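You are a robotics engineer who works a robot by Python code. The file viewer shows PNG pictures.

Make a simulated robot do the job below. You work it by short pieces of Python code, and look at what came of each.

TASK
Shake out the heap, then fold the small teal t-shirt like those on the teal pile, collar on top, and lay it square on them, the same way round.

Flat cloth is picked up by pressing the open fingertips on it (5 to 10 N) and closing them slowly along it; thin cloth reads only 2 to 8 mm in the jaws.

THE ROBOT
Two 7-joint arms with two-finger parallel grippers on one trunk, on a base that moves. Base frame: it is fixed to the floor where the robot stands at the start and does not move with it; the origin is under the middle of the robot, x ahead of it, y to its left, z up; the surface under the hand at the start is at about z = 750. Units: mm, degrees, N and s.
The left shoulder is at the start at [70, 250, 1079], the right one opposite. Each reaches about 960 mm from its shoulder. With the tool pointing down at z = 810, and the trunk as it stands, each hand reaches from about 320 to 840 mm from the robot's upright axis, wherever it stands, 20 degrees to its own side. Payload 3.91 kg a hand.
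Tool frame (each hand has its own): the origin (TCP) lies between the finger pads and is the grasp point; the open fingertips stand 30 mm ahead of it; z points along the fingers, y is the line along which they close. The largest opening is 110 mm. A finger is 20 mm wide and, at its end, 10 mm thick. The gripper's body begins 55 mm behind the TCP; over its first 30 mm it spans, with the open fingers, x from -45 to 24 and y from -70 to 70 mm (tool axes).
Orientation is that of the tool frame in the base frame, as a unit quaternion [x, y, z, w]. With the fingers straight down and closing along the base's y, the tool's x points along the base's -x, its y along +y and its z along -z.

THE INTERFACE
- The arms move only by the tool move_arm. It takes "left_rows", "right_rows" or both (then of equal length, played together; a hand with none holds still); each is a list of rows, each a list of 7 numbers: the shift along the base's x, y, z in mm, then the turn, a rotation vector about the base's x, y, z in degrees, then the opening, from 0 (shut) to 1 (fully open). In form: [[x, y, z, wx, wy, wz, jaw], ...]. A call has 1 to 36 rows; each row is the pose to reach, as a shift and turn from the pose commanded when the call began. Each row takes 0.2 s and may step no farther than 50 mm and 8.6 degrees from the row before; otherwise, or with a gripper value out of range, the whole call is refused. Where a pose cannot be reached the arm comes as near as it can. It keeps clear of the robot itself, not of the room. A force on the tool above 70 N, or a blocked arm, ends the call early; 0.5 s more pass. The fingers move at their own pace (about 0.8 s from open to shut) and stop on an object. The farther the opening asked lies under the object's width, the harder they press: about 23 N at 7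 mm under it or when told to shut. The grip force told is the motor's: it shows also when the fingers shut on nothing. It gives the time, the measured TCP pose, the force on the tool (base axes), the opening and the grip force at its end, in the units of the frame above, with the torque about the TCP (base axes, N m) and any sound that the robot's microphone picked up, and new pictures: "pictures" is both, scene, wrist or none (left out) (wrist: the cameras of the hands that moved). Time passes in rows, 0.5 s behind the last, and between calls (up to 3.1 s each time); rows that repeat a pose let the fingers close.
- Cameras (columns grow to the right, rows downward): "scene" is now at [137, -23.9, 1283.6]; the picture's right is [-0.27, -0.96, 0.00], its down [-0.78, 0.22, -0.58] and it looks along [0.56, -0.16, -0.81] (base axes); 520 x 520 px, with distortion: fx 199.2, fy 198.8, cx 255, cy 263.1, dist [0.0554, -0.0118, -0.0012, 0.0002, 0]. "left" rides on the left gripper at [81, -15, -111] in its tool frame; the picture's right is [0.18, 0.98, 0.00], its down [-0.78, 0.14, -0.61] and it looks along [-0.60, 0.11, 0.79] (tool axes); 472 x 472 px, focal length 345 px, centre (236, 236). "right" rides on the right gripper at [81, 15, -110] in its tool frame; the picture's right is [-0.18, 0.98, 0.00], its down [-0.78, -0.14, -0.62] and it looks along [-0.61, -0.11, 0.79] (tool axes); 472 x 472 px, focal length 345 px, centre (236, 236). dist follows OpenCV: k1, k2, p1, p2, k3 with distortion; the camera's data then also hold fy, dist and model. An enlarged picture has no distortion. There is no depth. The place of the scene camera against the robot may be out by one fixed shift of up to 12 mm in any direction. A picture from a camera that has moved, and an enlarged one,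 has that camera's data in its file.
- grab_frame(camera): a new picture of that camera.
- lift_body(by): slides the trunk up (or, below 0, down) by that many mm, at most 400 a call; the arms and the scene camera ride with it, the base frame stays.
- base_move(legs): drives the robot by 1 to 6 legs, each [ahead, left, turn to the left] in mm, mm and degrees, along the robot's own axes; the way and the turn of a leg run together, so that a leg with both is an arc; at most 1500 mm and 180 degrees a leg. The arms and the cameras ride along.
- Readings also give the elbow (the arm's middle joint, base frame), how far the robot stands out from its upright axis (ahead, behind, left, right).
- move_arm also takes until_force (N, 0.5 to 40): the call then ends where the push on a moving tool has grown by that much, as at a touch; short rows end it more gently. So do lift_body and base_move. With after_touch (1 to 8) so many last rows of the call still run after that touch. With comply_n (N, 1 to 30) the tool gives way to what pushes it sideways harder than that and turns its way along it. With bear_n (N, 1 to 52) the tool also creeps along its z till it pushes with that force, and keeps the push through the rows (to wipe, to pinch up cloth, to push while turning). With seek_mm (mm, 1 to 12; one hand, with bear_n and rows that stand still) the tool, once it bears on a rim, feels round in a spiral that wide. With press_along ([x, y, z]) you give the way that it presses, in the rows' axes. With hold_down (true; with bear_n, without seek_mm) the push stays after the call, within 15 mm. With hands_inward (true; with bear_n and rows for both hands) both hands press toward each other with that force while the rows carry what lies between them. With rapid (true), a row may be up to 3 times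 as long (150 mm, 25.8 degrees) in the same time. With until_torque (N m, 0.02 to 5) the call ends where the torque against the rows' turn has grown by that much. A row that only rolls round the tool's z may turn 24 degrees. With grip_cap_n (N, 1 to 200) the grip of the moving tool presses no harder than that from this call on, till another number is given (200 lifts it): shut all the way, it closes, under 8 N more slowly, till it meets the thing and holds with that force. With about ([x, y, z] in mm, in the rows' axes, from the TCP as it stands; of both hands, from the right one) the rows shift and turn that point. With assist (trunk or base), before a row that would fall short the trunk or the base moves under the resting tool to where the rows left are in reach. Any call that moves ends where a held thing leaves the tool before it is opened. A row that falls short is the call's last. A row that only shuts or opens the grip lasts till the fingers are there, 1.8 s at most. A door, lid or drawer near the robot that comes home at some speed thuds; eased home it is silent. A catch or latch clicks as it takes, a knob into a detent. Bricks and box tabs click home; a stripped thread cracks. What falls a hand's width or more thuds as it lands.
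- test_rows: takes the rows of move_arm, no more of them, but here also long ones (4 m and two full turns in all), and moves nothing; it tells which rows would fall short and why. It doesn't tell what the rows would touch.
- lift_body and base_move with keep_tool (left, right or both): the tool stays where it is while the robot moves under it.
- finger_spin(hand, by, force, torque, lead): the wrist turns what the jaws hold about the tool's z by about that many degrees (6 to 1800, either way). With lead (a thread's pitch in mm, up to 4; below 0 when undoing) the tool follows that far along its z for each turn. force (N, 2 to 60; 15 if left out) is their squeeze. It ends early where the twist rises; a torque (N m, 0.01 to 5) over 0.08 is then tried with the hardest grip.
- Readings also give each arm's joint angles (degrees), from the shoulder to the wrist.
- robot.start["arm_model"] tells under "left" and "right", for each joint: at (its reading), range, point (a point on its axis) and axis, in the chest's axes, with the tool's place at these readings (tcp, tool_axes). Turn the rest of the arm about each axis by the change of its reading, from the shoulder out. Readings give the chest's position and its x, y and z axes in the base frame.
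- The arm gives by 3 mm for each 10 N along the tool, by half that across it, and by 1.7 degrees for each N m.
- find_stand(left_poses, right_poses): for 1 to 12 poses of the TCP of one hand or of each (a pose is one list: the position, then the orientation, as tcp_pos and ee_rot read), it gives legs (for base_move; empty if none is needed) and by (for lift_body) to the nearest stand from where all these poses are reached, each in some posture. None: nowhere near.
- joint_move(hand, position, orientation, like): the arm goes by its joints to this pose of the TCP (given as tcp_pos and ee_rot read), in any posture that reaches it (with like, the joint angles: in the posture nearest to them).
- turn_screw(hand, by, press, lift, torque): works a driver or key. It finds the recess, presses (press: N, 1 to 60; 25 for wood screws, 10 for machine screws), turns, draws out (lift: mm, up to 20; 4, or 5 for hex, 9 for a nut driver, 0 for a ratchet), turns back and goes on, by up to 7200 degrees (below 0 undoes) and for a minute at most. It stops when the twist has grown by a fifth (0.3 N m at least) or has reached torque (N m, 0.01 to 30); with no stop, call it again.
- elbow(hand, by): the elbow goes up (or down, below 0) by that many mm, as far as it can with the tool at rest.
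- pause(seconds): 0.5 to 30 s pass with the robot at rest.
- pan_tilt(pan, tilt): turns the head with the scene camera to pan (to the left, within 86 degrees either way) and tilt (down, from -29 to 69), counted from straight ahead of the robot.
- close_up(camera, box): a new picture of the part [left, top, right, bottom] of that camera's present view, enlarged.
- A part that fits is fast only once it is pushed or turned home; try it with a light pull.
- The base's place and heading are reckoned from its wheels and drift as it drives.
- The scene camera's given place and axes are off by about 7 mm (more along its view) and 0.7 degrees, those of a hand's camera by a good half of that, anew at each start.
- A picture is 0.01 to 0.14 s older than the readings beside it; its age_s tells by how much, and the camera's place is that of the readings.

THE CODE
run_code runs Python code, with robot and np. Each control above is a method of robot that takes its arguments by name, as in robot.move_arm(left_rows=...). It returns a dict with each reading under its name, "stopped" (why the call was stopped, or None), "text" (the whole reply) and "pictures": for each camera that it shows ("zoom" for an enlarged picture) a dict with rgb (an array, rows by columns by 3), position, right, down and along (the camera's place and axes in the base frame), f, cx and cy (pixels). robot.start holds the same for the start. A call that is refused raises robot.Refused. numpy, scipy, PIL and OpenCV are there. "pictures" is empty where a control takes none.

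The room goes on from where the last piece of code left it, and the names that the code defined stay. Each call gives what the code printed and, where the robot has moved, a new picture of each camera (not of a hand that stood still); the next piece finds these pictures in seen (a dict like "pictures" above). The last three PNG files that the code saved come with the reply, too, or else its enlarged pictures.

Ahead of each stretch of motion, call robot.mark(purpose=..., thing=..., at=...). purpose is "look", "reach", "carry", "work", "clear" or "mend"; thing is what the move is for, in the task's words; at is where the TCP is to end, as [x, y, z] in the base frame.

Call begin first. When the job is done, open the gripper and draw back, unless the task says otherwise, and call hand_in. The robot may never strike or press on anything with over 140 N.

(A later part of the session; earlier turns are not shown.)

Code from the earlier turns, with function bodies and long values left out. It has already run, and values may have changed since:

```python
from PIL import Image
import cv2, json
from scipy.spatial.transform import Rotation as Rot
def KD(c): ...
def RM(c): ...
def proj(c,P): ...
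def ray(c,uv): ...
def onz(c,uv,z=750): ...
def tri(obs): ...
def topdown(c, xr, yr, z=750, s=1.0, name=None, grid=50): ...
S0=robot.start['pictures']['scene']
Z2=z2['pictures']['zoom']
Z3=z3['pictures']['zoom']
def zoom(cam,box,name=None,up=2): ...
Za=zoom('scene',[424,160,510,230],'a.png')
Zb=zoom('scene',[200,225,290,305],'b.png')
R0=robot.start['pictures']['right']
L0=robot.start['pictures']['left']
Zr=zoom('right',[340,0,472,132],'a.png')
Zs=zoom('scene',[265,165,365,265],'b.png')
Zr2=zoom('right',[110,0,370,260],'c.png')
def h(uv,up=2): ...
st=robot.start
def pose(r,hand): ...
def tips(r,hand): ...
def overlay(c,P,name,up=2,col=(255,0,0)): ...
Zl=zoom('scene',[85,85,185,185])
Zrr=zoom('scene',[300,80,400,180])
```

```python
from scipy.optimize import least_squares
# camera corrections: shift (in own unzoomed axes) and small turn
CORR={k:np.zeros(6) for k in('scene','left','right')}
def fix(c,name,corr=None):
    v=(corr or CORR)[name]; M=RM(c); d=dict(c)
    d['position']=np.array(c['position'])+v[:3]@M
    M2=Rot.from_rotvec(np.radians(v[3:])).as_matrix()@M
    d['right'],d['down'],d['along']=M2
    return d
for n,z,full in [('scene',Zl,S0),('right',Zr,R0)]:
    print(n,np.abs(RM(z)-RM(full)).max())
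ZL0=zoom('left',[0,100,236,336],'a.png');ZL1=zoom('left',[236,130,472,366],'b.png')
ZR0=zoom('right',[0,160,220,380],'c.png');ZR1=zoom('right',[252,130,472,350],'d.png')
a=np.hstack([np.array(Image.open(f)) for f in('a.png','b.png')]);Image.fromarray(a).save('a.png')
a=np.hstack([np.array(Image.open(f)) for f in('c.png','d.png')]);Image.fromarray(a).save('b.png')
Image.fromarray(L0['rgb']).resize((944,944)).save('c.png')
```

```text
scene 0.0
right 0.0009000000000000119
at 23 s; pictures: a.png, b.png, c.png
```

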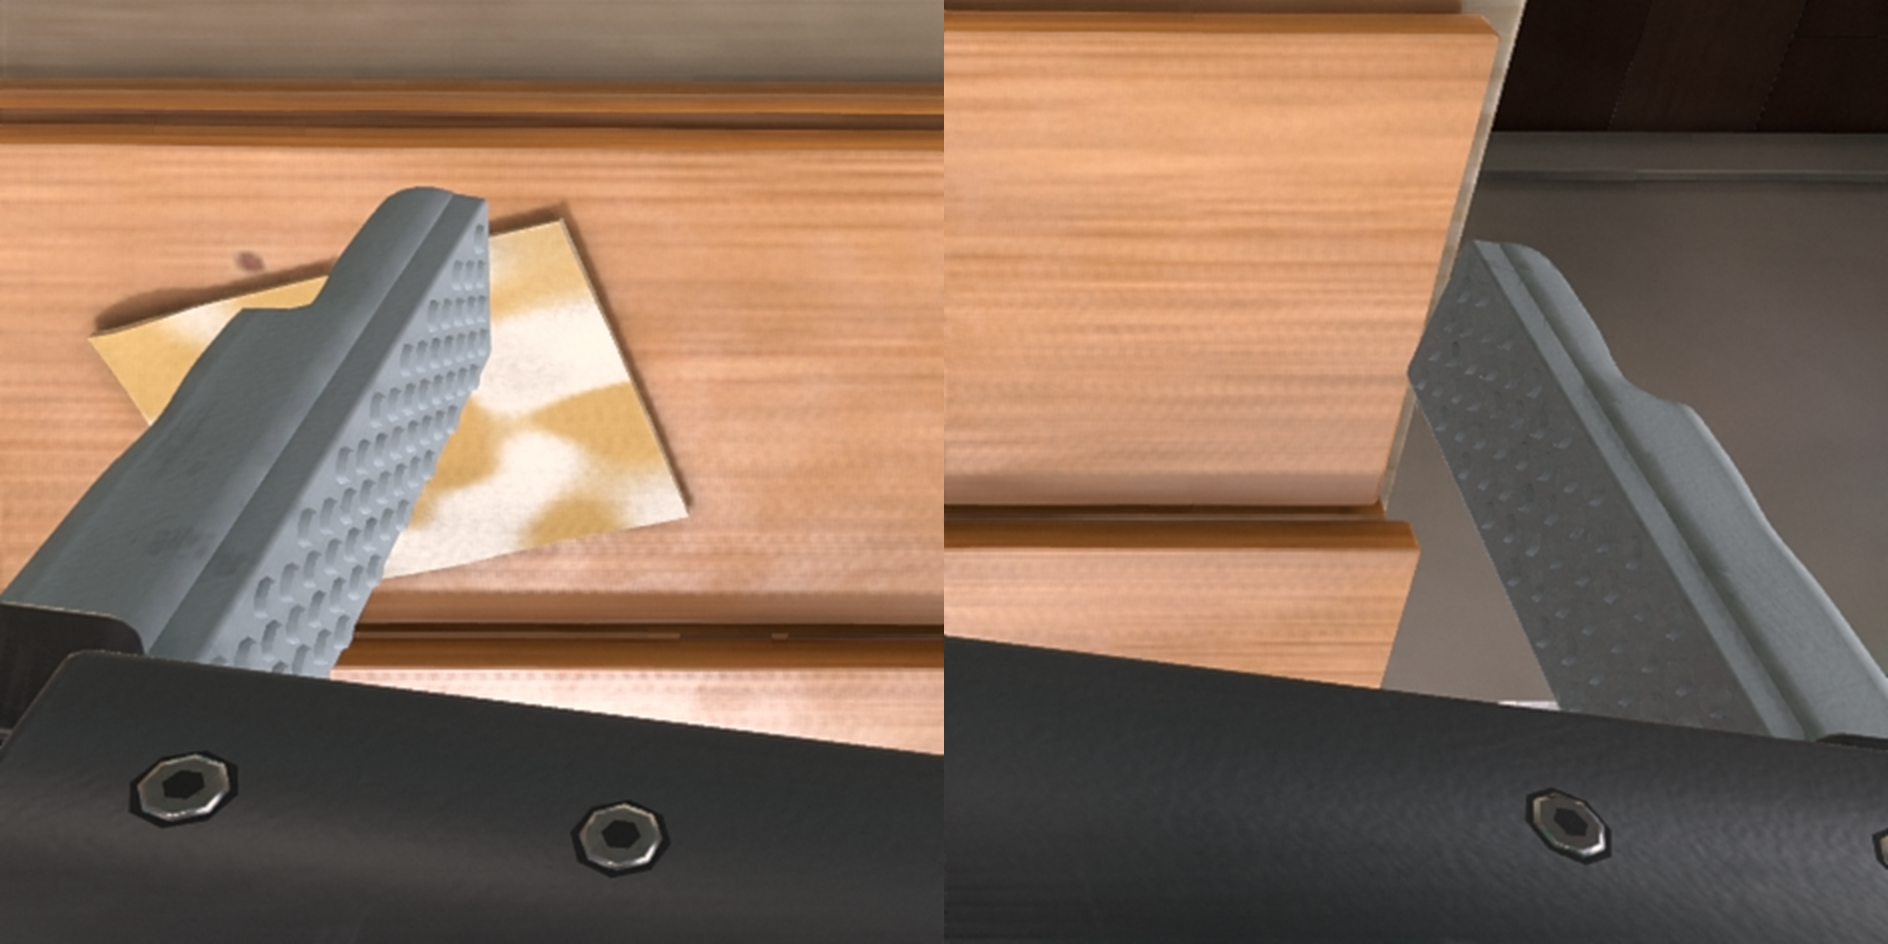

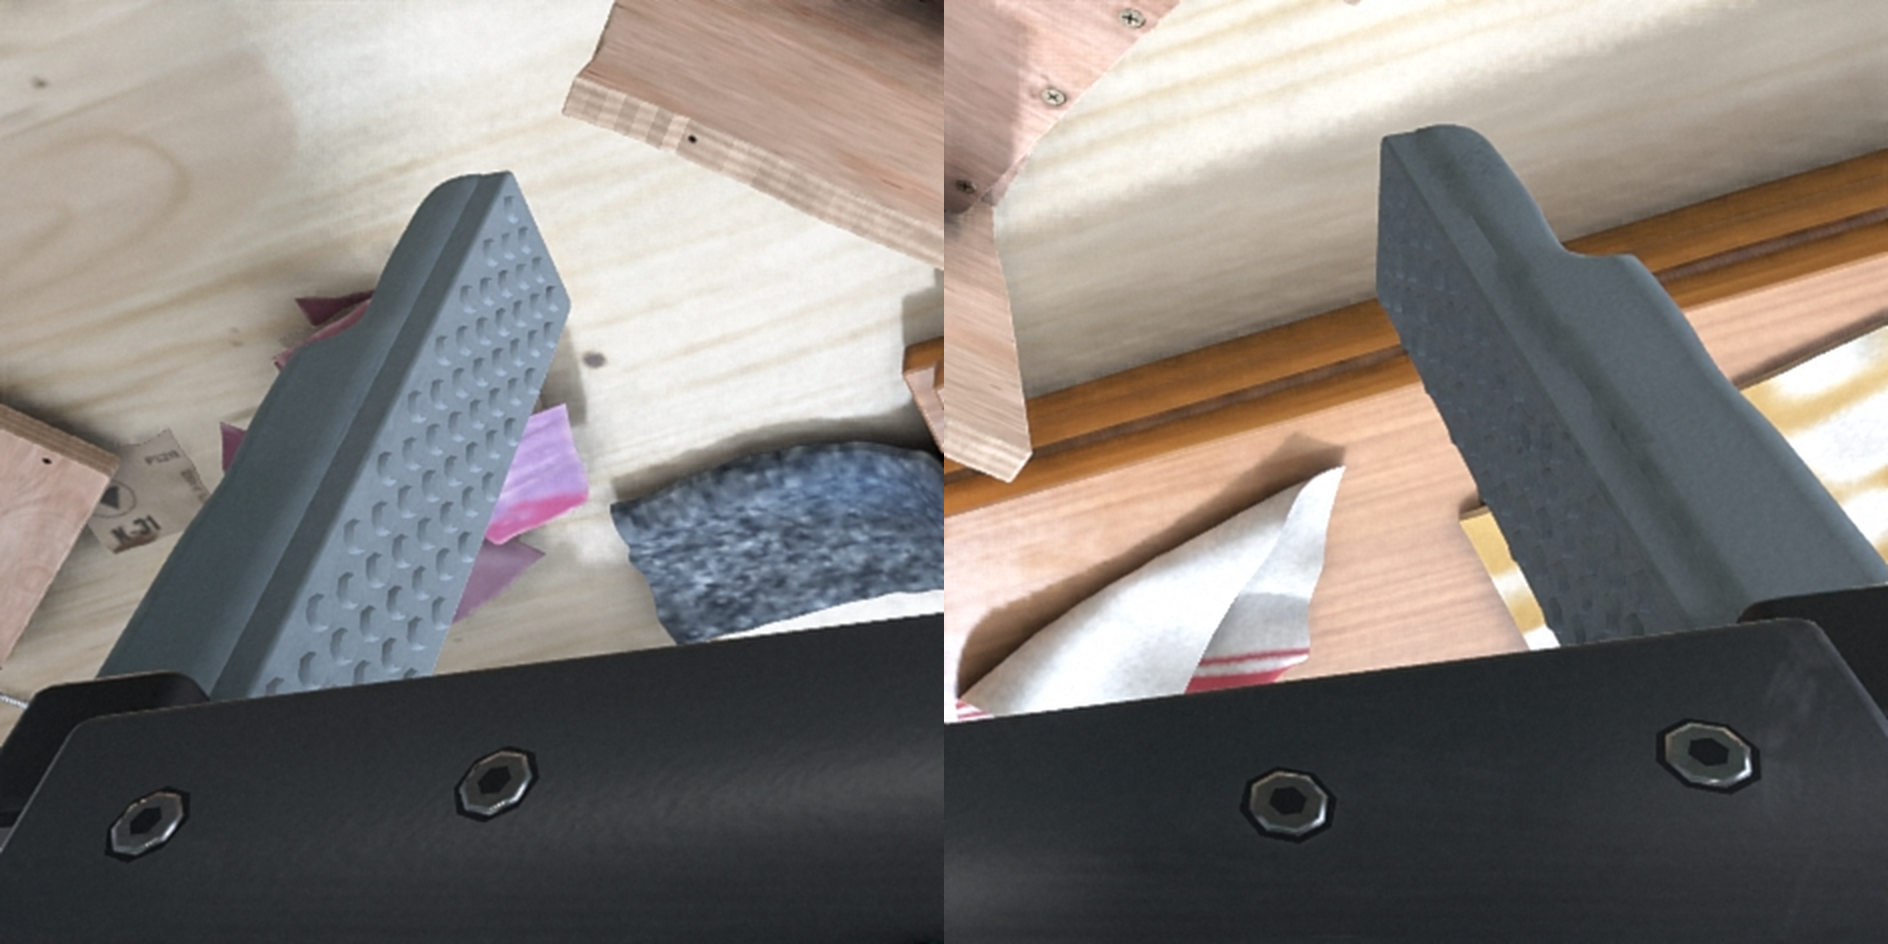

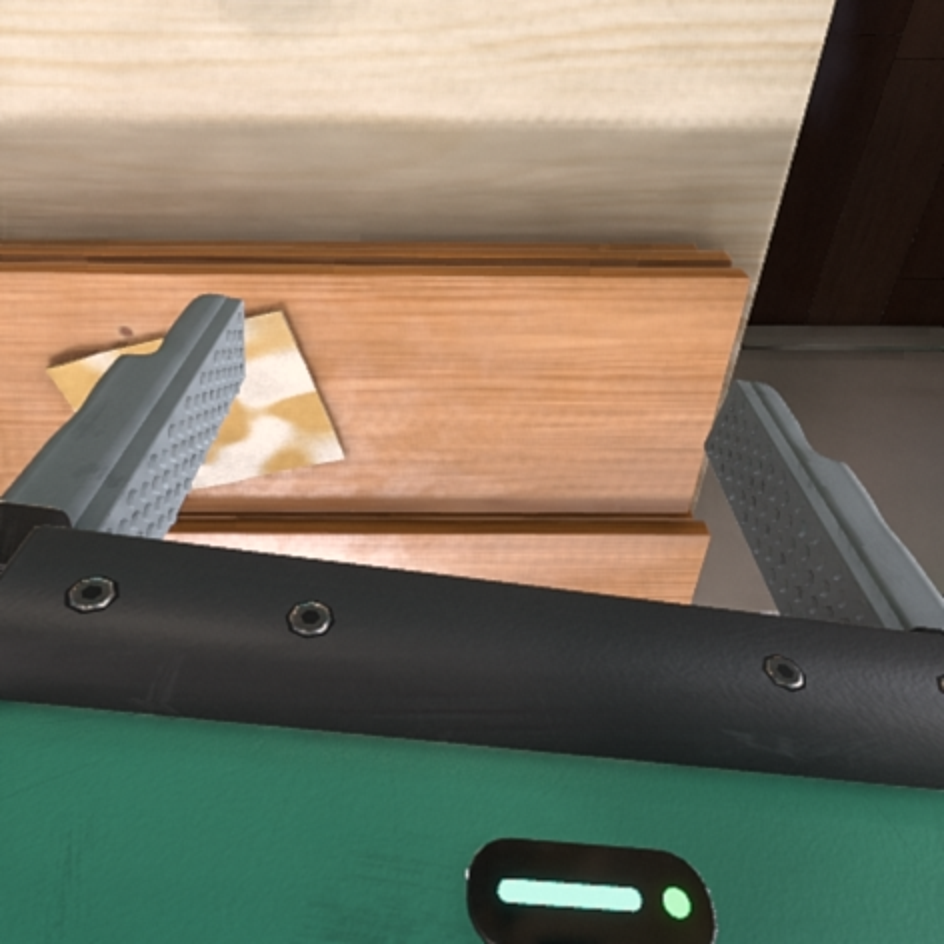

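```python
Zy=zoom('scene',[180,150,300,230],'a.png')
Zy2=zoom('scene',[95,165,185,255],'b.png')
```

```text
at 23 s; pictures: a.png, b.png
```

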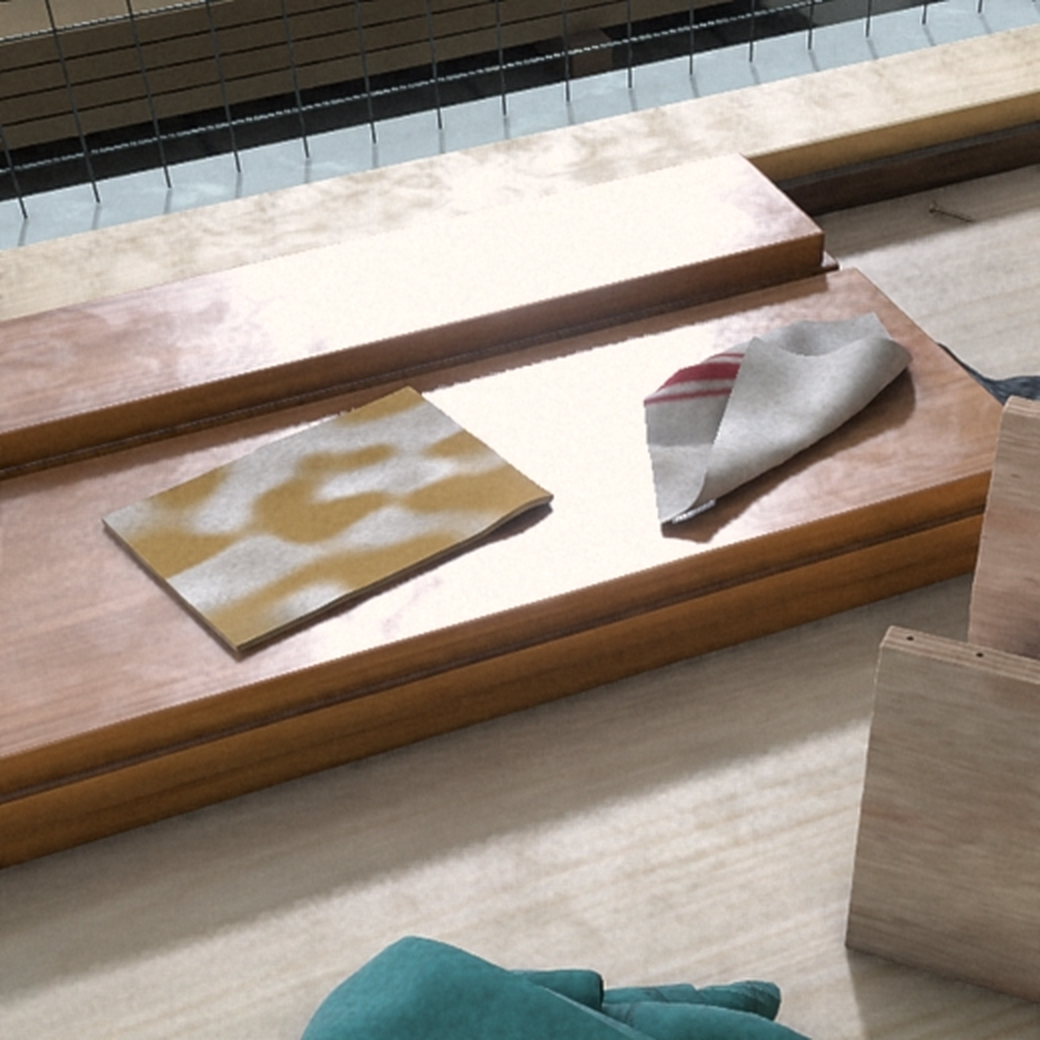

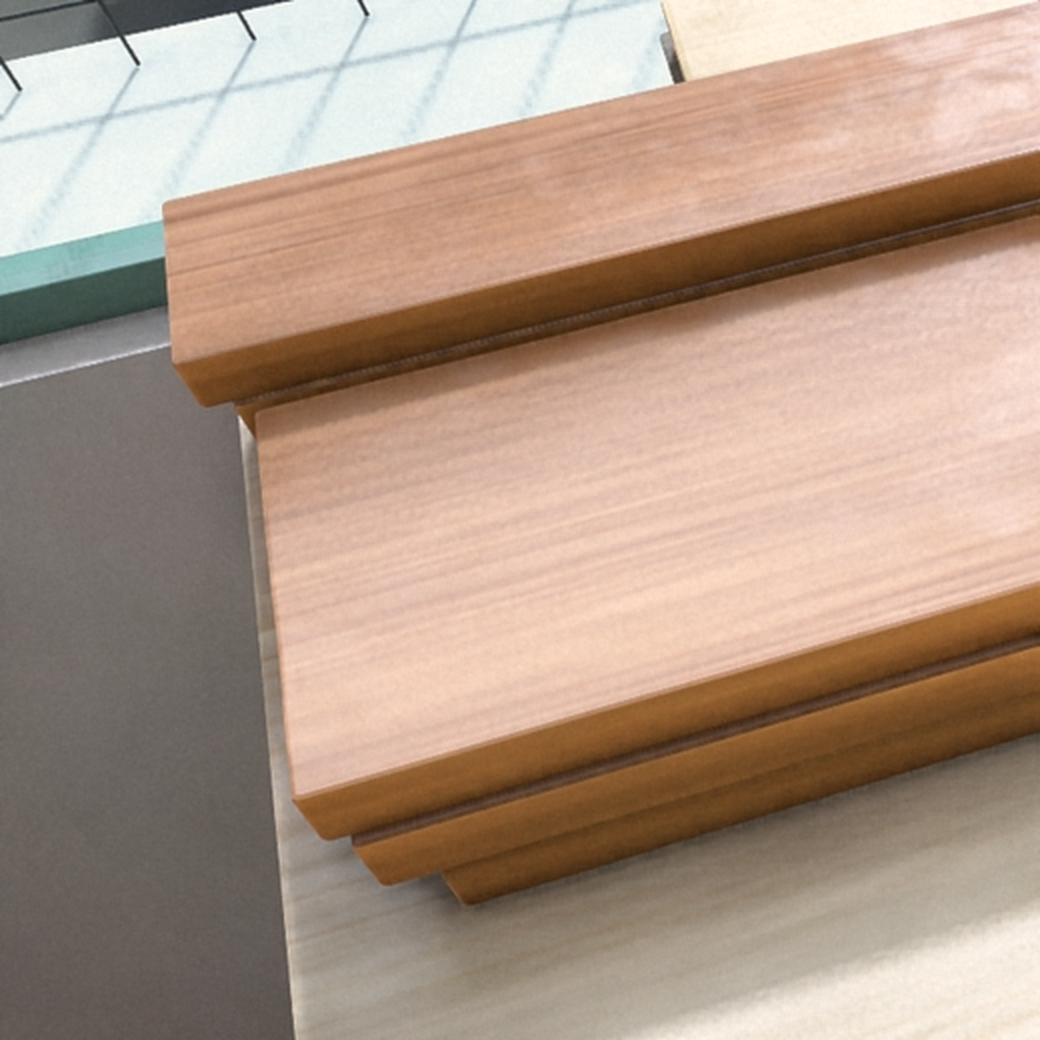

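```python
# observations: (camname, pic, pixel(1x), key) ; key = ('w',id) world point or ('t',hand,reading,feature)
OBS=[]
def ow(cn,c,uv,i,up=2): OBS.append((cn,c,h(uv,up),('w',i)))
def ot(cn,c,uv,hand,r,f,up=2): OBS.append((cn,c,h(uv,up),('t',hand,r,f)))
for n,a,b in [('hole1',(213,404),(851,447)),('hole2',(297,424),(775,405)),('hole3',(486,470),(597,304)),('hole4',(696,521),(385,184)),('farhole',(416,139),(506,834)),('farhole2',(761,218),(186,698)),('T_footL',(136,775),(772,289))]:
    ow('scene',Zs,a,n);ow('right',Zr2,b,n)
for n,a,b in [('y1',(237,647),(562,220)),('y2',(104,522),(688,516)),('y3',(551,495),(90,338))]:
    ow('scene',Zy,a,n);ow('left',ZL0,b,n)
ow('right',ZR1,(1460-944,520),'y3')
ow('scene',Zy,(662,523),'g');ow('right',ZR1,(1344-944,466),'g')
for n,a,b in [('b1',(294,796),(1498-944,37)),('b2',(174,364),(1418-944,549))]:
    ow('scene',Zy2,a,n);ow('left',ZL1,b,n)
T=lambda sx,sy:('tip',sx,sy)
for c,uv,f in [(ZL0,(487,200),T(1,-1)),(ZL0,(490,357),T(-1,-1)),(ZL1,(532,240),T(1,1)),(ZL1,(463,375),T(-1,1)),(ZL0,(183,785),('s',-2)),(ZL0,(620,835),('s',-1)),(ZL1,(626,822),('s',1))]: ot('left',c,uv,'left',st,f)
for c,uv,f in [(ZR0,(512,172),T(1,-1)),(ZR0,(571,303),T(-1,-1)),(ZR1,(439,137),T(1,1)),(ZR1,(433,295),T(-1,1)),(ZR0,(147,823),('s',-2)),(ZR0,(497,783),('s',-1)),(ZR1,(344,804),('s',1)),(ZR1,(764,753),('s',2))]: ot('right',c,uv,'right',st,f)
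for uv,f in [((255,622),T(-1,1)),((240,660),T(1,1)),((822,550),T(-1,-1)),((833,583),T(1,-1)),((92,50),('s',1)),((431,22),('s',-1)),((567,10),('s',-2))]: ot('scene',Zl,uv,'left',st,f)
for uv,f in [((705,535),T(-1,-1)),((762,575),T(1,-1)),((255,642),T(1,1)),((507,40),('s',2)),((625,30),('s',1)),((898,3),('s',-1))]: ot('scene',Zrr,uv,'right',st,f)
def BA(ztab=750,sz=4,verbose=True):
    global CORR,WP,G
    ids=sorted({o[3][1] for o in OBS if o[3][0]=='w'})
    w0=np.array([tri([(fix(c,cn),uv) for cn,c,uv,k in OBS if k==('w',i)])[0] for i in ids])
    pk=sorted({(o[3][1],o[3][2]['time']) for o in OBS if o[3][0]=='t'})
    g0=np.array([9,30,0.,24,32,57,-65])
    x0=np.r_[np.zeros(18),g0,np.zeros(3*len(pk)),w0.ravel()]
    def un(x):
        C={k:x[6*i:6*i+6] for i,k in enumerate(('scene','left','right'))}
        return C,x[18:25],dict(zip(pk,x[25:25+3*len(pk)].reshape(-1,3))),dict(zip(ids,x[25+3*len(pk):].reshape(-1,3)))
    def f(x):
        C,g,E,W=un(x);r=[]
        for cn,c,uv,k in OBS:
            if k[0]=='w': P=W[k[1]];sg=1.0 if cn=='scene' else 1.5
            else:
                p,R=pose(k[2],k[1]);ft=k[3]
                q=[ft[1]*g[0],ft[2]*(k[2][k[1]+'_width']/2+g[2]),g[1]] if ft[0]=='tip' else [g[3],np.sign(ft[1])*g[3+abs(ft[1])],g[6]]
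                P=p+R.apply(q)+(E[(k[1],k[2]['time'])] if cn=='scene' else 0);sg=0.8 if cn=='scene' else .3
            cc=fix(c,cn,C);d=np.linalg.norm(P-cc['position'])
            r+=list((proj(cc,P)[0]-uv)/c['f']*d/sg)
        r+=list(C['scene']/[8,8,10,.6,.6,.6])+list(C['left']/[2.5,2.5,3,.4,.4,.4])+list(C['right']/[2.5,2.5,3,.4,.4,.4])
        r+=list((g-g0)/[1,.7,.7,2,10,10,10])
        for e in E.values(): r+=list(e/2)
        r+=[(W[i][2]-ztab)/sz for i in ids if i.startswith('T_')]
        return np.array(r)
    s=least_squares(f,x0,loss='soft_l1');CORR,G,E,WP=un(s.x)
    if verbose:
        print(CORR,G,E);print({k:v.round(0).tolist() for k,v in WP.items()});print('rms',np.sqrt(np.mean(s.fun**2)),np.abs(s.fun).max())
np.set_printoptions(precision=2,suppress=True)
BA(sz=100);BA()
```

```text
{'scene': array([ 7.21, -1.03, 16.92, -0.83,  0.58,  0.05]), 'left': array([-4.78, -0.24,  2.57, -0.14, -0.14,  0.01]), 'right': array([-0.83, -2.93, -5.75, -0.47, -0.35,  0.09])} [  9.64  29.89   0.6   22.62  25.16  45.93 -63.41] {('left', 0.0): array([ 0.24, -0.27, -0.2 ]), ('right', 0.0): array([-0.83,  0.21, -0.55])}
{'T_footL': [592.0, -233.0, 755.0], 'b1': [702.0, 262.0, 809.0], 'b2': [894.0, 310.0, 826.0], 'farhole': [700.0, -350.0, 903.0], 'farhole2': [636.0, -436.0, 899.0], 'g': [811.0, -216.0, 811.0], 'hole1': [593.0, -243.0, 902.0], 'hole2': [579.0, -262.0, 901.0], 'hole3': [547.0, -304.0, 901.0], 'hole4': [513.0, -349.0, 901.0], 'y1': [771.0, -20.0, 813.0], 'y2': [881.0, 26.0, 810.0], 'y3': [842.0, -173.0, 813.0]}
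rms 0.6911181710573502 3.7370919475992563
{'scene': array([ 6.89, -0.83, 16.96, -0.82,  0.57,  0.02]), 'left': array([-4.82, -0.27,  2.66, -0.14, -0.16,  0.01]), 'right': array([-0.78, -2.98, -5.67, -0.46, -0.33,  0.09])} [  9.64  29.96   0.59  22.59  25.17  45.94 -63.31] {('left', 0.0): array([ 0.18, -0.12, -0.29]), ('right', 0.0): array([-1.03,  0.39, -0.75])}
{'T_footL': [593.0, -233.0, 753.0], 'b1': [702.0, 262.0, 809.0], 'b2': [894.0, 310.0, 826.0], 'farhole': [701.0, -350.0, 902.0], 'farhole2': [636.0, -437.0, 899.0], 'g': [812.0, -216.0, 810.0], 'hole1': [593.0, -243.0, 901.0], 'hole2': [579.0, -262.0, 901.0], 'hole3': [547.0, -304.0, 901.0], 'hole4': [513.0, -349.0, 900.0], 'y1': [771.0, -20.0, 813.0], 'y2': [882.0, 26.0, 809.0], 'y3': [842.0, -173.0, 812.0]}
rms 0.6943762889215446 3.7118347011966115
at 23 s; pictures: none, as the robot has not moved
```

```python
ZT=752
Sc=fix(S0,'scene')
e=onz(fix(Z3,'scene'),[(95,485),(519,287)],ZT);print('edge',e,np.degrees(np.arctan2(*(e[1]-e[0])[[0,1]]*[1,-1])))
e2=onz(fix(Z2,'scene'),[(150,518),(519,345)],ZT);print('edge2',e2,np.degrees(np.arctan2(*(e2[1]-e[0])[[0,1]]*[1,-1])))
print('floor',onz(Sc,[(35,320),(5,475),(212,376),(425,272),(445,258),(519,315)],0))
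for z in (760,775,790,805):
    P=onz(fix(Za,'scene'),[h(p) for p in[(107,410),(595,705),(988,520),(450,260),(585,298),(890,435)]],z)
    print(z,P[:,:2].round(0).tolist(),np.linalg.norm(P[0]-P[1]),np.linalg.norm(P[2]-P[1]),np.linalg.norm(P[2]-P[3]),np.linalg.norm(P[4]-P[5]))
P=onz(fix(Za,'scene'),[h(p) for p in[(65,478),(520,773),(940,605)]],760);print(P,np.linalg.norm(P[0]-P[1]),np.linalg.norm(P[2]-P[1]))
for z in (765,785,805):
    P=onz(fix(Zb,'scene'),[h(p) for p in[(803,440),(447,885),(307,755),(85,378),(110,604)]],z);print(z,P[:,:2].round(0).tolist(),np.linalg.norm(P[0]-P[1]),np.linalg.norm(P[2]-P[1]),np.linalg.norm(P[3]-P[4]))
AM=st['arm_model']
def fk(hand,q,full=False):
    m=AM[hand];R=np.eye(3);t=np.zeros(3);pts=[]
    for i in range(7):
        a=np.array(m['axis'][i]);a=a/np.linalg.norm(a);p=np.array(m['point'][i])
        Ri=Rot.from_rotvec(a*np.radians(q[i]-m['at'][i])).as_matrix()
        pts.append(R@p+t)
        t=R@(p-Ri@p)+t;R=R@Ri
    P=R@np.array(m['tcp'])+t;M=R@np.array(m['tool_axes']).T
    return (P,M,pts) if full else (P,M)
def ik(hand,p,R,q0,chest=(4.4,-1.2,1078.7),head=0):
    Rc=Rot.from_euler('z',head,degrees=True).as_matrix()
    p=Rc.T@(np.array(p)-chest);M=Rc.T@R.as_matrix();rg=np.array(AM[hand]['range']);q0=np.clip(q0,rg[:,0]+3.1,rg[:,1]-3.1)
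    def f(q):
        P,Mq=fk(hand,q);return np.r_[P-p,Rot.from_matrix(Mq@M.T).as_rotvec()*200,(q-q0)*.02]
    s=least_squares(f,q0,bounds=(rg[:,0]+3,rg[:,1]-3));return s.x,np.linalg.norm(s.fun[:6])
print(fk('right',AM['right']['at']))
```

```text
edge [[ 248.28  196.31  752.  ]
 [ 351.1  -434.73  752.  ]] 9.254092570856127
edge2 [[  416.05  -729.47   752.  ]
 [  484.15 -1129.3    752.  ]] 10.089070897035091
floor [[  991.58  1194.26     0.  ]
 [  241.38  1067.23     0.  ]
 [  367.58   162.83     0.  ]
 [  640.25 -1457.67     0.  ]
 [  710.51 -1693.04     0.  ]
 [  220.06 -1757.09     0.  ]]
760 [[696.0, -943.0], [534.0, -969.0], [572.0, -1162.0], [738.0, -1123.0], [706.0, -1148.0], [616.0, -1175.0]] 164.29064766362816 197.3761196994691 170.21122004593224 94.17611684289454
775 [[680.0, -916.0], [522.0, -941.0], [560.0, -1129.0], [721.0, -1091.0], [690.0, -1115.0], [602.0, -1141.0]] 159.4614870274355 191.5744444286489 165.20803005688902 91.40790329699446
790 [[664.0, -889.0], [511.0, -914.0], [547.0, -1096.0], [703.0, -1059.0], [673.0, -1082.0], [588.0, -1107.0]] 154.6323263912432 185.77276915782892 160.20484006784582 88.63968975109434
805 [[648.0, -863.0], [500.0, -886.0], [535.0, -1063.0], [686.0, -1027.0], [657.0, -1050.0], [574.0, -1074.0]] 149.80316575505083 179.97109388700883 155.2016500788026 85.87147620519427
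[[  668.81  -902.11   760.  ]
 [  515.58  -922.64   760.  ]
 [  543.23 -1108.82   760.  ]] 154.59198002825912 188.21997024146154
765 [[514.0, -177.0], [407.0, -53.0], [452.0, -27.0], [590.0, 12.0], [511.0, 15.0]] 164.46275298527783 51.93526701308692 79.27350819535494
785 [[500.0, -172.0], [397.0, -52.0], [440.0, -27.0], [572.0, 10.0], [496.0, 13.0]] 157.95334781383428 49.87967880518704 76.13587748664652
805 [[485.0, -166.0], [386.0, -51.0], [428.0, -27.0], [555.0, 8.0], [482.0, 11.0]] 151.44394264239062 47.82409059728712 72.99824677793816
(array([ 539.2, -337.3,   37.1]), array([[-1.  , -0.  ,  0.02],
       [-0.  ,  1.  , -0.  ],
       [-0.02, -0.  , -1.  ]]))
at 23 s; pictures: none, as the robot has not moved
```

```python
TH=9.6
U=np.array([np.cos(np.radians(TH)),np.sin(np.radians(TH)),0]);V=np.array([-U[1],U[0],0]);Zv=np.array([0,0,1.])
def W(u,v,z): return u*U+v*V+z*Zv
def toT(P): P=np.array(P,float); return np.stack([P@U,P@V,P[...,2]],-1)
RD=Rot.from_quat([0,1,0,0])
def ori(yaw=0,tilt=0,az=0):
    # table frame: fingers down, turned by yaw (0: camera toward robot, closing along v), then fingers leaned by tilt toward azimuth az
    a=np.radians(az+TH)
    return Rot.from_rotvec(np.radians(tilt)*np.array([np.sin(a),-np.cos(a),0]))*Rot.from_euler('z',yaw+TH,degrees=True)*RD
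print(ori(90,45,0).apply([0,0,1]),ori(90,45,0).apply([1,0,0]))
print('A,B',toT(onz(fix(Zb,'scene'),[h((803,440))],795)),toT(onz(fix(Zb,'scene'),[h((307,755))],765)))
poses=[('right',(470,-240,795),ori(118,50,28)),('right',(420,-270,860),ori(118,50,28)),('left',(445,-110,770),ori(-155,30,-65)),('right',(420,-275,1280),ori(90,45,0)),('left',(420,-45,1280),ori(-90,45,0)),
('right',(670,-275,790),ori(90,0,0)),('left',(670,-45,790),ori(-90,0,0)),('right',(310,-275,790),ori(90,30,0)),('left',(310,-45,790),ori(-90,30,0)),('right',(330,0,782),ori(0)),('left',(660,-275,782),ori(0)),('left',(330,-330,782),ori(0))]
for ub,dz in[(-90,0),(-90,120),(-40,120)]:
    print(ub,dz)
    for hand,p,R in poses:
        q,e=ik(hand,W(*p),R,np.array(AM[hand]['at']),chest=W(ub+4,-160,1079+dz),head=TH);print(' ',hand,p,q.round(0),round(e,1))
```

```text
[ 0.7   0.12 -0.71] [ 0.17 -0.99 -0.  ]
A,B [[ 457.43 -248.67  795.  ]] [[ 441.04 -101.64  765.  ]]
-90 0
  right (470, -240, 795) [  97.   34. -127.  122.   15.  -50.   10.] 0.0
  right (420, -270, 860) [ 105.   43. -126.  135.   21.  -53.    5.] 0.0
  left (445, -110, 770) [ 100.   31. -126.  112.   72.  -30.  -64.] 0.0
  right (420, -275, 1280) [145.  35. -99. 110.  97. -84. -16.] 0.0
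  left (420, -45, 1280) [136.  35. -88. 110.  91. -92. -15.] 0.0
  right (670, -275, 790) [  91.   12. -113.   52.  105.  -73.  -53.] 0.0
  left (670, -45, 790) [  88.   13. -106.   52.   99.  -76.  -52.] 0.0
  right (310, -275, 790) [ 100.   27. -128.  141.   42.  -78.   36.] 0.0
  left (310, -45, 790) [ 101.   26. -128.  141.   42.  -78.   36.] 0.0
  right (330, 0, 782) [  98.   -8. -114.   95.   97.  -64.  100.] 0.0
  left (660, -275, 782) [ 81. -20. -91.  16.  85. -81.  37.] 8.9
  left (330, -330, 782) [  92.   -8. -108.   93.   92.  -71.  100.] 0.0
-90 120
  right (470, -240, 795) [  85.   29. -132.  111.   -2.  -48.   21.] 0.0
  right (420, -270, 860) [  91.   37. -133.  126.    1.  -54.   17.] 0.0
  left (445, -110, 770) [  96.   18. -144.  102.   39.  -14.  -28.] 0.0
  right (420, -275, 1280) [ 139.   37. -105.  124.   85.  -78.   -3.] 0.0
  left (420, -45, 1280) [130.  38. -96. 124.  82. -85.  -3.] 0.0
  right (670, -275, 790) [  80.    7. -115.   40.  104.  -66.  -58.] 0.0
  left (670, -45, 790) [  78.    8. -108.   40.   98.  -68.  -57.] 0.0
  right (310, -275, 790) [  86.   23. -136.  130.   26.  -75.   40.] 0.0
  left (310, -45, 790) [  88.   20. -138.  129.   27.  -74.   43.] 0.0
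  right (330, 0, 782) [  83.   -9. -118.   87.   83.  -63.  100.] 0.0
  left (660, -275, 782) [ 71. -20. -90.  14.  79. -69.  36.] 27.0
  left (330, -330, 782) [  79.   -9. -114.   85.   80.  -67.   99.] 0.0
-40 120
  right (470, -240, 795) [  86.   28. -137.  118.   -5.  -56.   25.] 0.0
  right (420, -270, 860) [  92.   36. -137.  133.   -3.  -61.   21.] 0.0
  left (445, -110, 770) [  93.   22. -139.  110.   32.  -22.  -26.] 0.0
  right (420, -275, 1280) [ 141.   38. -102.  130.   88.  -81.    2.] 0.0
  left (420, -45, 1280) [131.  39. -91. 130.  85. -89.   2.] 0.0
  right (670, -275, 790) [  83.   14. -117.   59.  100.  -63.  -46.] 0.0
  left (670, -45, 790) [  81.   15. -111.   59.   94.  -66.  -46.] 0.0
  right (310, -275, 790) [  83.   20. -138.  135.   23.  -82.   47.] 0.0
  left (310, -45, 790) [  86.   16. -141.  134.   24.  -81.   51.] 0.0
  right (330, 0, 782) [  80.   -9. -117.   94.   78.  -66.  108.] 0.0
  left (660, -275, 782) [  74.  -19. -112.   22.  100.  -70.   42.] 0.0
  left (330, -330, 782) [  77.  -10. -114.   92.   76.  -69.  107.] 0.0
at 23 s; pictures: none, as the robot has not moved
```

```python
def leg_to(r,P,head):
    x,y,hd=r['robot x, y, heading'];a=np.radians(hd);d=np.array([P[0]-x,P[1]-y]);d=np.array([[np.cos(a),np.sin(a)],[-np.sin(a),np.cos(a)]])@d
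    t=np.radians(head-hd)
    if abs(t)>1e-4: d=np.linalg.solve(np.array([[np.sin(t),-(1-np.cos(t))],[1-np.cos(t),np.sin(t)]])/t,d)
    return [float(d[0]),float(d[1]),float(head-hd)]
robot.mark(purpose='reach',thing='heap (small teal t-shirt)',at=[560,-150,1200])
r=robot.base_move(legs=[leg_to(st,W(-70,-160,0),TH)]);print(r['stopped'],r['robot x, y, heading'])
r=robot.lift_body(by=100);print(r['text']);LAST=r
```

```text
None [-44.2, -169.3, 9.6]
time: 26.1
left_tcp_pos: [583.5, 23.1, 1205.8]
left_ee_rot: [-0.082, 0.997, 0.001, -0.001]
left_force: [0.0, -0.1, 0.0]
left_ft_torque: [0.02, 0.0, 0.0]
left_width: 110.0
left_finger_force: 0.2
left_joint angles: [116.3, 20.4, -98.8, 75.1, 113.5, -97.0, 54.0]
left_elbow: [305.0, 268.0, 1346.1]
right_tcp_pos: [556.7, -411.3, 1209.8]
right_ee_rot: [-0.084, 0.996, 0.001, 0.003]
right_force: [0.0, 0.0, 0.1]
right_ft_torque: [-0.01, 0.01, 0.0]
right_width: 110.0
right_finger_force: 0.0
right_joint angles: [133.9, 54.5, -115.2, 99.3, 115.4, -97.3, 40.8]
right_elbow: [303.3, -682.1, 1344.0]
trunk travel left (down, up): [-614.0, 326.0]
robot x, y, heading: [-44.2, -169.2, 9.6]
stands out: [700.0, 290.0, 450.0, 650.0]
chest position: [-35.9, -167.4, 1178.7]
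chest axes: [[0.986, 0.1666, -0.0044], [-0.1666, 0.986, 0.0011], [0.0046, -0.0003, 1.0]]
head pan, tilt: [-15.5, 54.1]
at 26 s; pictures: scene, right, left
```

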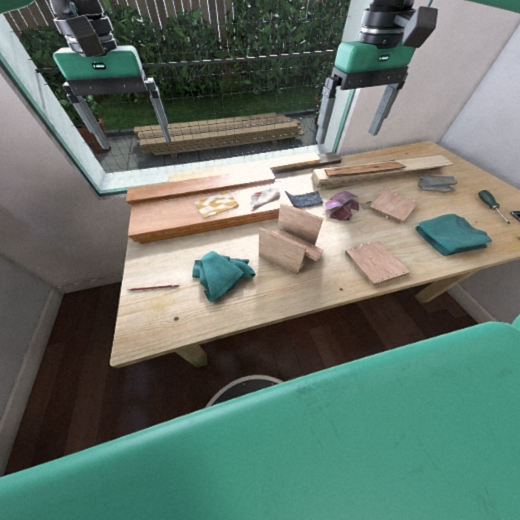

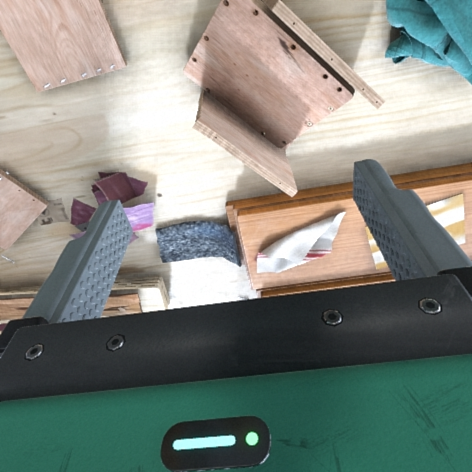

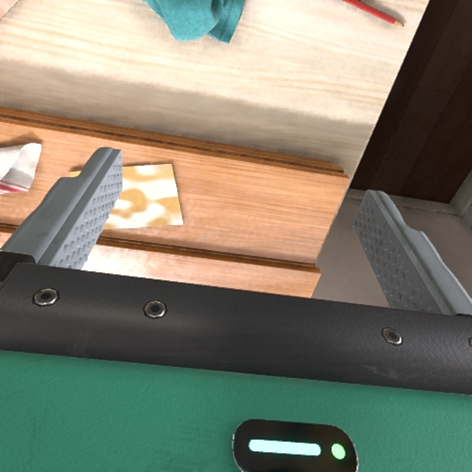

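```python
Zb2=zoom('scene',[182,235,268,315],'a.png')
Zs2=zoom('scene',[245,190,335,280],'b.png')
Zr3=zoom('right',[352,0,472,120],'c.png')
```

```text
at 32 s; pictures: a.png, b.png, c.png
```

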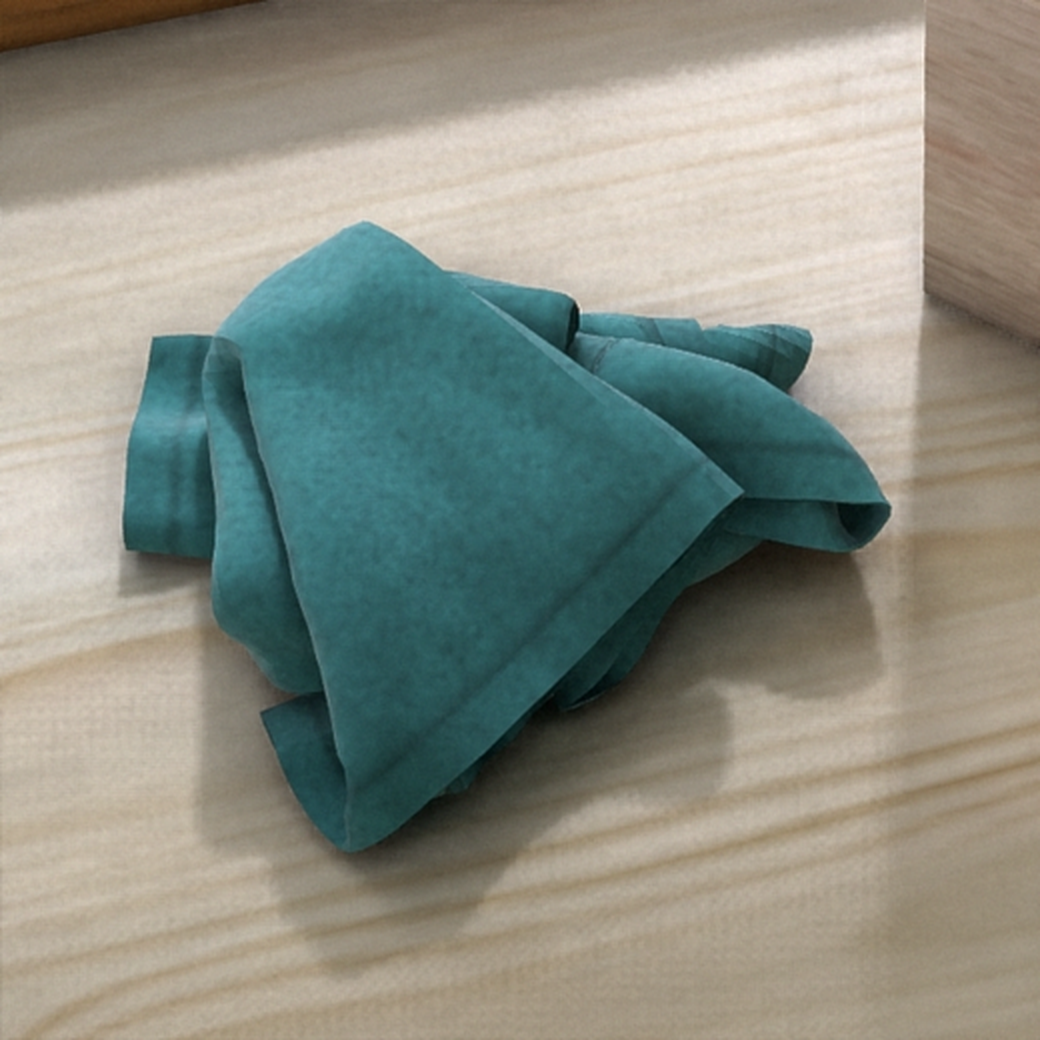

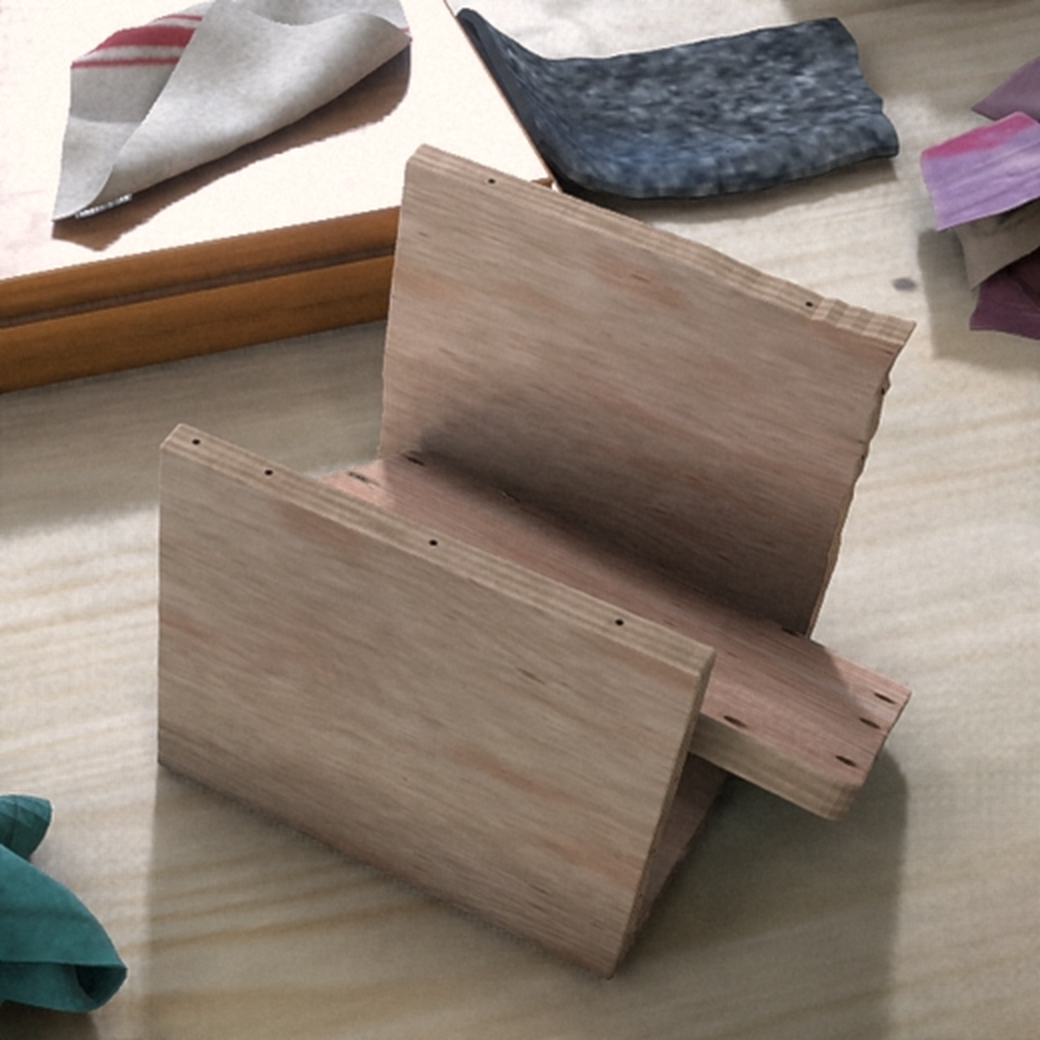

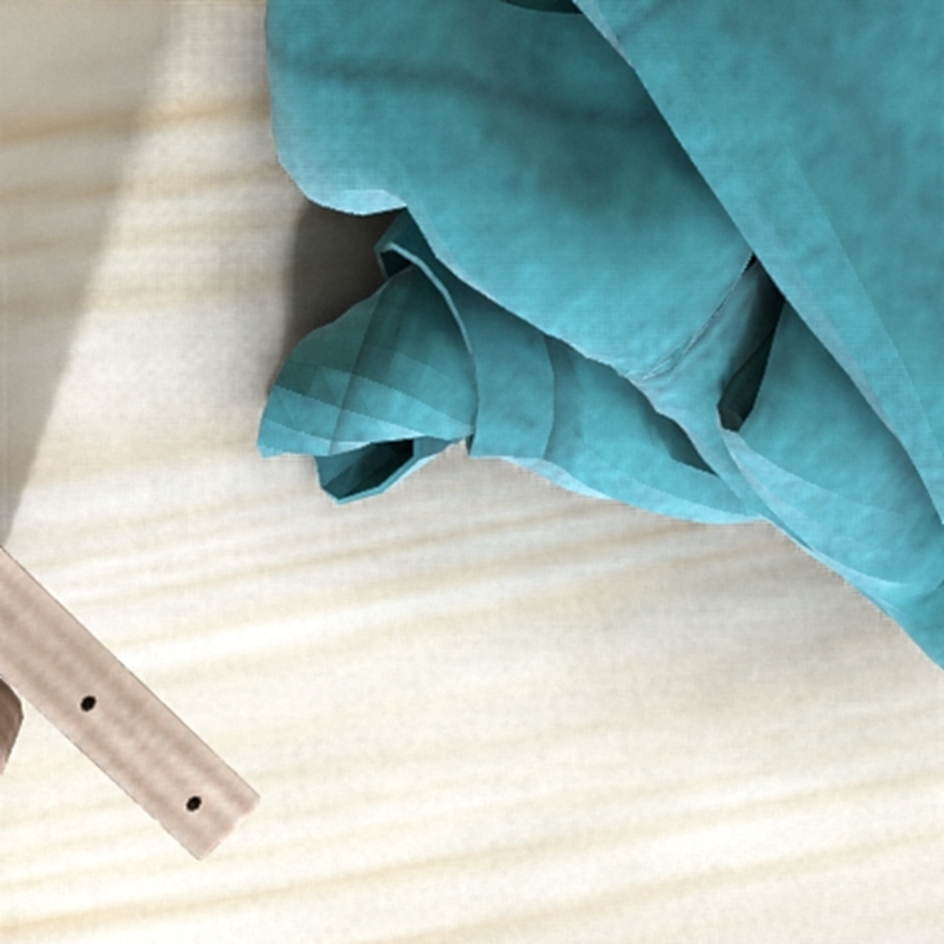

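```python
lm=[('hole1',(196,441)),('hole2',(269,472)),('hole3',(433,542)),('hole4',(619,622)),('farhole',(492,181)),('farhole2',(809,303)),('T_footL',(159,762)),('g',(53,220))]
def rigid(x): return Rot.from_euler('z',x[2],degrees=True).as_matrix(),np.array([x[0],x[1],x[3] if len(x)>3 else 0])
def movecam(c,x):
    R,t=rigid(x);d=dict(c);d['position']=R@c['position']+t
    for k in('right','down','along'): d[k]=R@c[k]
    return d
def f(x):
    R,t=rigid(x);r=[(proj(fix(Zs2,'scene'),R@WP[n]+t)[0]-h(uv)) for n,uv in lm]
    r+=[(proj(fix(Zr3,'right'),R@WP[n]+t)[0]-h(uv))*.5 for n,uv in[('hole1',(194,803)),('hole2',(88,703))]]
    return np.r_[np.ravel(r),x[2]/.5,x[3]/1]
s=least_squares(f,np.zeros(4));print(s.x,s.fun);DR=s.x
Zb1=movecam(fix(Zb,'scene'),DR);Zb2c=fix(Zb2,'scene')
for n,a,b in[('A',(803,440),(744,492)),('B',(307,755),(261,713)),('ridge',(447,885),(349,852)),('ridge stitch',(450,822),(350,792)),('A stitch',(757,420),(708,462)),('sleeveL1',(85,378),(153,337)),('sleeveL2',(110,604),(125,548)),('top',(318,215),(363,221)),('sleeveR',(948,438),(889,503))]:
    p,res=tri([(Zb1,h(a)),(Zb2c,h(b))]);print(n,toT(p),np.round(res,1))
```

```text
[ 2.33  1.06 -0.07  0.45] [-0.11  0.4  -0.12  0.13  0.47  0.29  0.49 -0.12 -0.19 -0.01  0.75  0.31
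  0.1   1.23 -0.15  0.18  0.63  0.99  0.51  1.18 -0.13  0.45]
A [ 462.3  -250.18  791.4 ] [0. 0.]
B [ 450.13 -102.51  753.84] [0.2 0.2]
ridge [ 399.93 -121.18  754.38] [0.4 0.4]
ridge stitch [ 406.84 -125.97  773.15] [0.4 0.4]
A stitch [ 474.58 -242.51  791.08] [0.7 0.7]
sleeveL1 [586.49 -86.53 765.25] [0.1 0.1]
sleeveL2 [513.83 -70.23 758.52] [0.1 0.1]
top [ 580.04 -159.44  805.72] [0.3 0.3]
sleeveR [ 455.9  -291.62  777.67] [0.3 0.3]
at 32 s; pictures: none, as the robot has not moved
```

```python
from scipy.interpolate import PchipInterpolator
from scipy.spatial.transform import Slerp, RotationSpline
JAW={'left':1.,'right':1.}
CMD={}
def sync(r):
    for hd in('left','right'): CMD[hd]=pose(r,hd)
sync(LAST)
def plan(hand,wps,ts,n,ease=True):
    # wps: list of (table pos, Rot, jaw); ts: their times in 0..1
    p0,R0=CMD[hand];P=np.array([p0]+[W(*w[0]) for w in wps]);Rs=Rot.concatenate([R0]+[w[1] for w in wps]);J=[JAW[hand]]+[w[2] for w in wps]
    t=np.r_[0,ts];s=np.arange(1,n+1)/n
    if ease: s=.5*s+.5*(s*s*(3-2*s))
    s=np.clip(s,0,1)
    pp=PchipInterpolator(t,P)(s) if len(t)>2 else P[0]+s[:,None]*(P[1]-P[0])
    return pp,Slerp(t,Rs)(s),np.interp(s,t,J)
def torows(hand,pp,RR,jj):
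    p0,R0=CMD[hand]
    return np.c_[pp-p0,np.degrees((RR*R0.inv()).as_rotvec()),np.clip(jj,0,1)]
def steps(hand,pp,RR):
    p0,R0=CMD[hand];P=np.vstack([p0,pp]);Rs=Rot.concatenate([R0,RR])
    return np.linalg.norm(np.diff(P,axis=0),axis=1).max(),np.degrees((Rs[1:]*Rs[:-1].inv()).magnitude()).max()
def autots(wp):
    k=len(next(iter(wp.values())));d=np.zeros(k)
    for hd,w in wp.items():
        P=np.array([CMD[hd][0]]+[W(*x[0]) for x in w]);Rs=Rot.concatenate([CMD[hd][1]]+[x[1] for x in w])
        d=np.maximum(d,np.maximum(np.linalg.norm(np.diff(P,axis=0),axis=1)/45,np.degrees((Rs[1:]*Rs[:-1].inv()).magnitude())/8))
    d=np.maximum(d,.5);return np.cumsum(d)/d.sum()
def mk(left=None,right=None,step=42,ang=8.2,ts=None,n=None,ease=True):
    wp={k:v for k,v in(('left',left),('right',right)) if v}
    if ts is None: ts=autots(wp)
    for m in ([n] if n else range(1,110)):
        T_={hd:plan(hd,w,ts,m,ease) for hd,w in wp.items()}
        if n or all(steps(hd,*t[:2])[0]<=step and steps(hd,*t[:2])[1]<=ang for hd,t in T_.items()): break
    return T_
def test(T_):
    n=len(next(iter(T_.values()))[0]);idx=np.unique(np.linspace(0,n-1,min(n,36)).round().astype(int))
    r=robot.test_rows(**{hd+'_rows':torows(hd,*t)[idx].tolist() for hd,t in T_.items()});print(n,'rows:',r['text'])
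def show(r):
    for hd in('left','right'):
        p,R=pose(r,hd);print(hd,'T',toT(p).round(1),'err',(p-CMD[hd][0]).round(1),round(np.degrees((R*CMD[hd][1].inv()).magnitude()),1),'F',r[hd+'_force'],'w',r[hd+'_width'],r[hd+'_finger_force'],'q',np.round(r[hd+'_joint angles']).tolist())
    print('t',r['time'],'stopped',r['stopped'],[l for l in r['text'].split('\n') if not l.startswith(('left_','right_','time','trunk','robot x','stands','chest','head'))])
def run(T_,hold=0,quiet=False,**kw):
    global LAST
    T_={hd:(np.vstack([t[0]]+[t[0][-1:]]*hold),Rot.concatenate([t[1]]+[t[1][-1]]*hold),np.r_[t[2],[t[2][-1]]*hold]) for hd,t in T_.items()}
    n=len(next(iter(T_.values()))[0]);i=0
    while i<n:
        j=min(n,i+36)
        r=robot.move_arm(**{hd+'_rows':torows(hd,t[0][i:j],t[1][i:j],t[2][i:j]).tolist() for hd,t in T_.items()},**kw);LAST=r
        for hd,t in T_.items():
            JAW[hd]=float(t[2][j-1])
            CMD[hd]=pose(r,hd) if (r['stopped'] or 'bear_n' in kw) else (t[0][j-1],t[1][j-1])
        if r['stopped']: break
        i=j
    if not quiet: show(r)
    return r
# rough hand model for clearance checks
def handpts(hand,w=110):
    s=1 if hand=='right' else -1
    pts=[[x,sy*(w/2+d),z] for x in(-10,10) for sy in(-1,1) for d in(0,10) for z in(30,0,-30)]
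    pts+=[[x,y,z] for x in(-45,24) for y in(-78,-35,0,35,78) for z in(-55,-85,-115)]
    pts+=[[81+x,15*s+y,-111+z] for x in(-25,25) for y in(-28,28) for z in(-35,20)]
    pts+=[[48*np.cos(a),48*np.sin(a),z] for a in np.arange(0,6.2,.785) for z in(-140,-190,-235)]
    return np.array(pts,float)
STAND=np.array([[552,-325],[420,-450],[450,-490],[560,-580],[660,-450]],float)
def dpoly(q,poly):
    return -cv2.pointPolygonTest(poly.astype(np.float32),(float(q[0]),float(q[1])),True)
def clear(T_):
    for hd,(pp,RR,jj) in T_.items():
        ds=[];zs=[];bs=[]
        for p,R,j in zip(pp,RR,jj):
            Q=toT(p+R.apply(handpts(hd,110*j)))
            ds.append(min(np.hypot(max(0,dpoly(q,STAND)),max(0,q[2]-905)) for q in Q));zs.append(Q[24:,2].min())
            bs.append(np.hypot(np.maximum(0,735-Q[:,0]),np.maximum(0,Q[:,2]-815)).min())
        print(hd,'stand clearance',round(min(ds)),'body lowest z',round(min(zs)),'boards',round(min(bs)))
    if len(T_)==2:
        print('hand to hand',round(min(np.linalg.norm((T_['left'][0][i]+T_['left'][1][i].apply(handpts('left',110*T_['left'][2][i])))[:,None]-(T_['right'][0][i]+T_['right'][1][i].apply(handpts('right',110*T_['right'][2][i])))[None],axis=2).min() for i in range(len(T_['left'][0])))))
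print({k:toT(v).round(0).tolist() for k,v in WP.items()})
RA=ori(118,58,28);zA=toT(RA.apply([0,0,1]))
gA=np.array([462.3,-250.2,792])+12*np.array([-.44,.9,0])
pre=gA-zA*70+[0,0,8]
Tr=mk(right=[((385,-330,1010),ori(80,38,20),.6),(pre,RA,.32)]);test(Tr);clear(Tr)
```

```text
{'T_footL': [546.0, -329.0, 753.0], 'b1': [735.0, 141.0, 809.0], 'b2': [933.0, 157.0, 826.0], 'farhole': [632.0, -462.0, 902.0], 'farhole2': [555.0, -537.0, 899.0], 'g': [764.0, -348.0, 810.0], 'hole1': [545.0, -338.0, 901.0], 'hole2': [527.0, -355.0, 901.0], 'hole3': [489.0, -391.0, 901.0], 'hole4': [447.0, -430.0, 900.0], 'y1': [757.0, -149.0, 813.0], 'y2': [874.0, -121.0, 809.0], 'y3': [801.0, -311.0, 812.0]}
20 rows: right hand would fall short: row 13, 14, 15 (row 13: joint 4 at its end (1 is at the shoulder); short by 18.0 mm and 5.0 degrees; another posture of the arm reaches the last pose; with assist the robot looks for a place from which the rows are in reach)
right stand clearance 60 body lowest z 800 boards 292
at 32 s; pictures: scene
```

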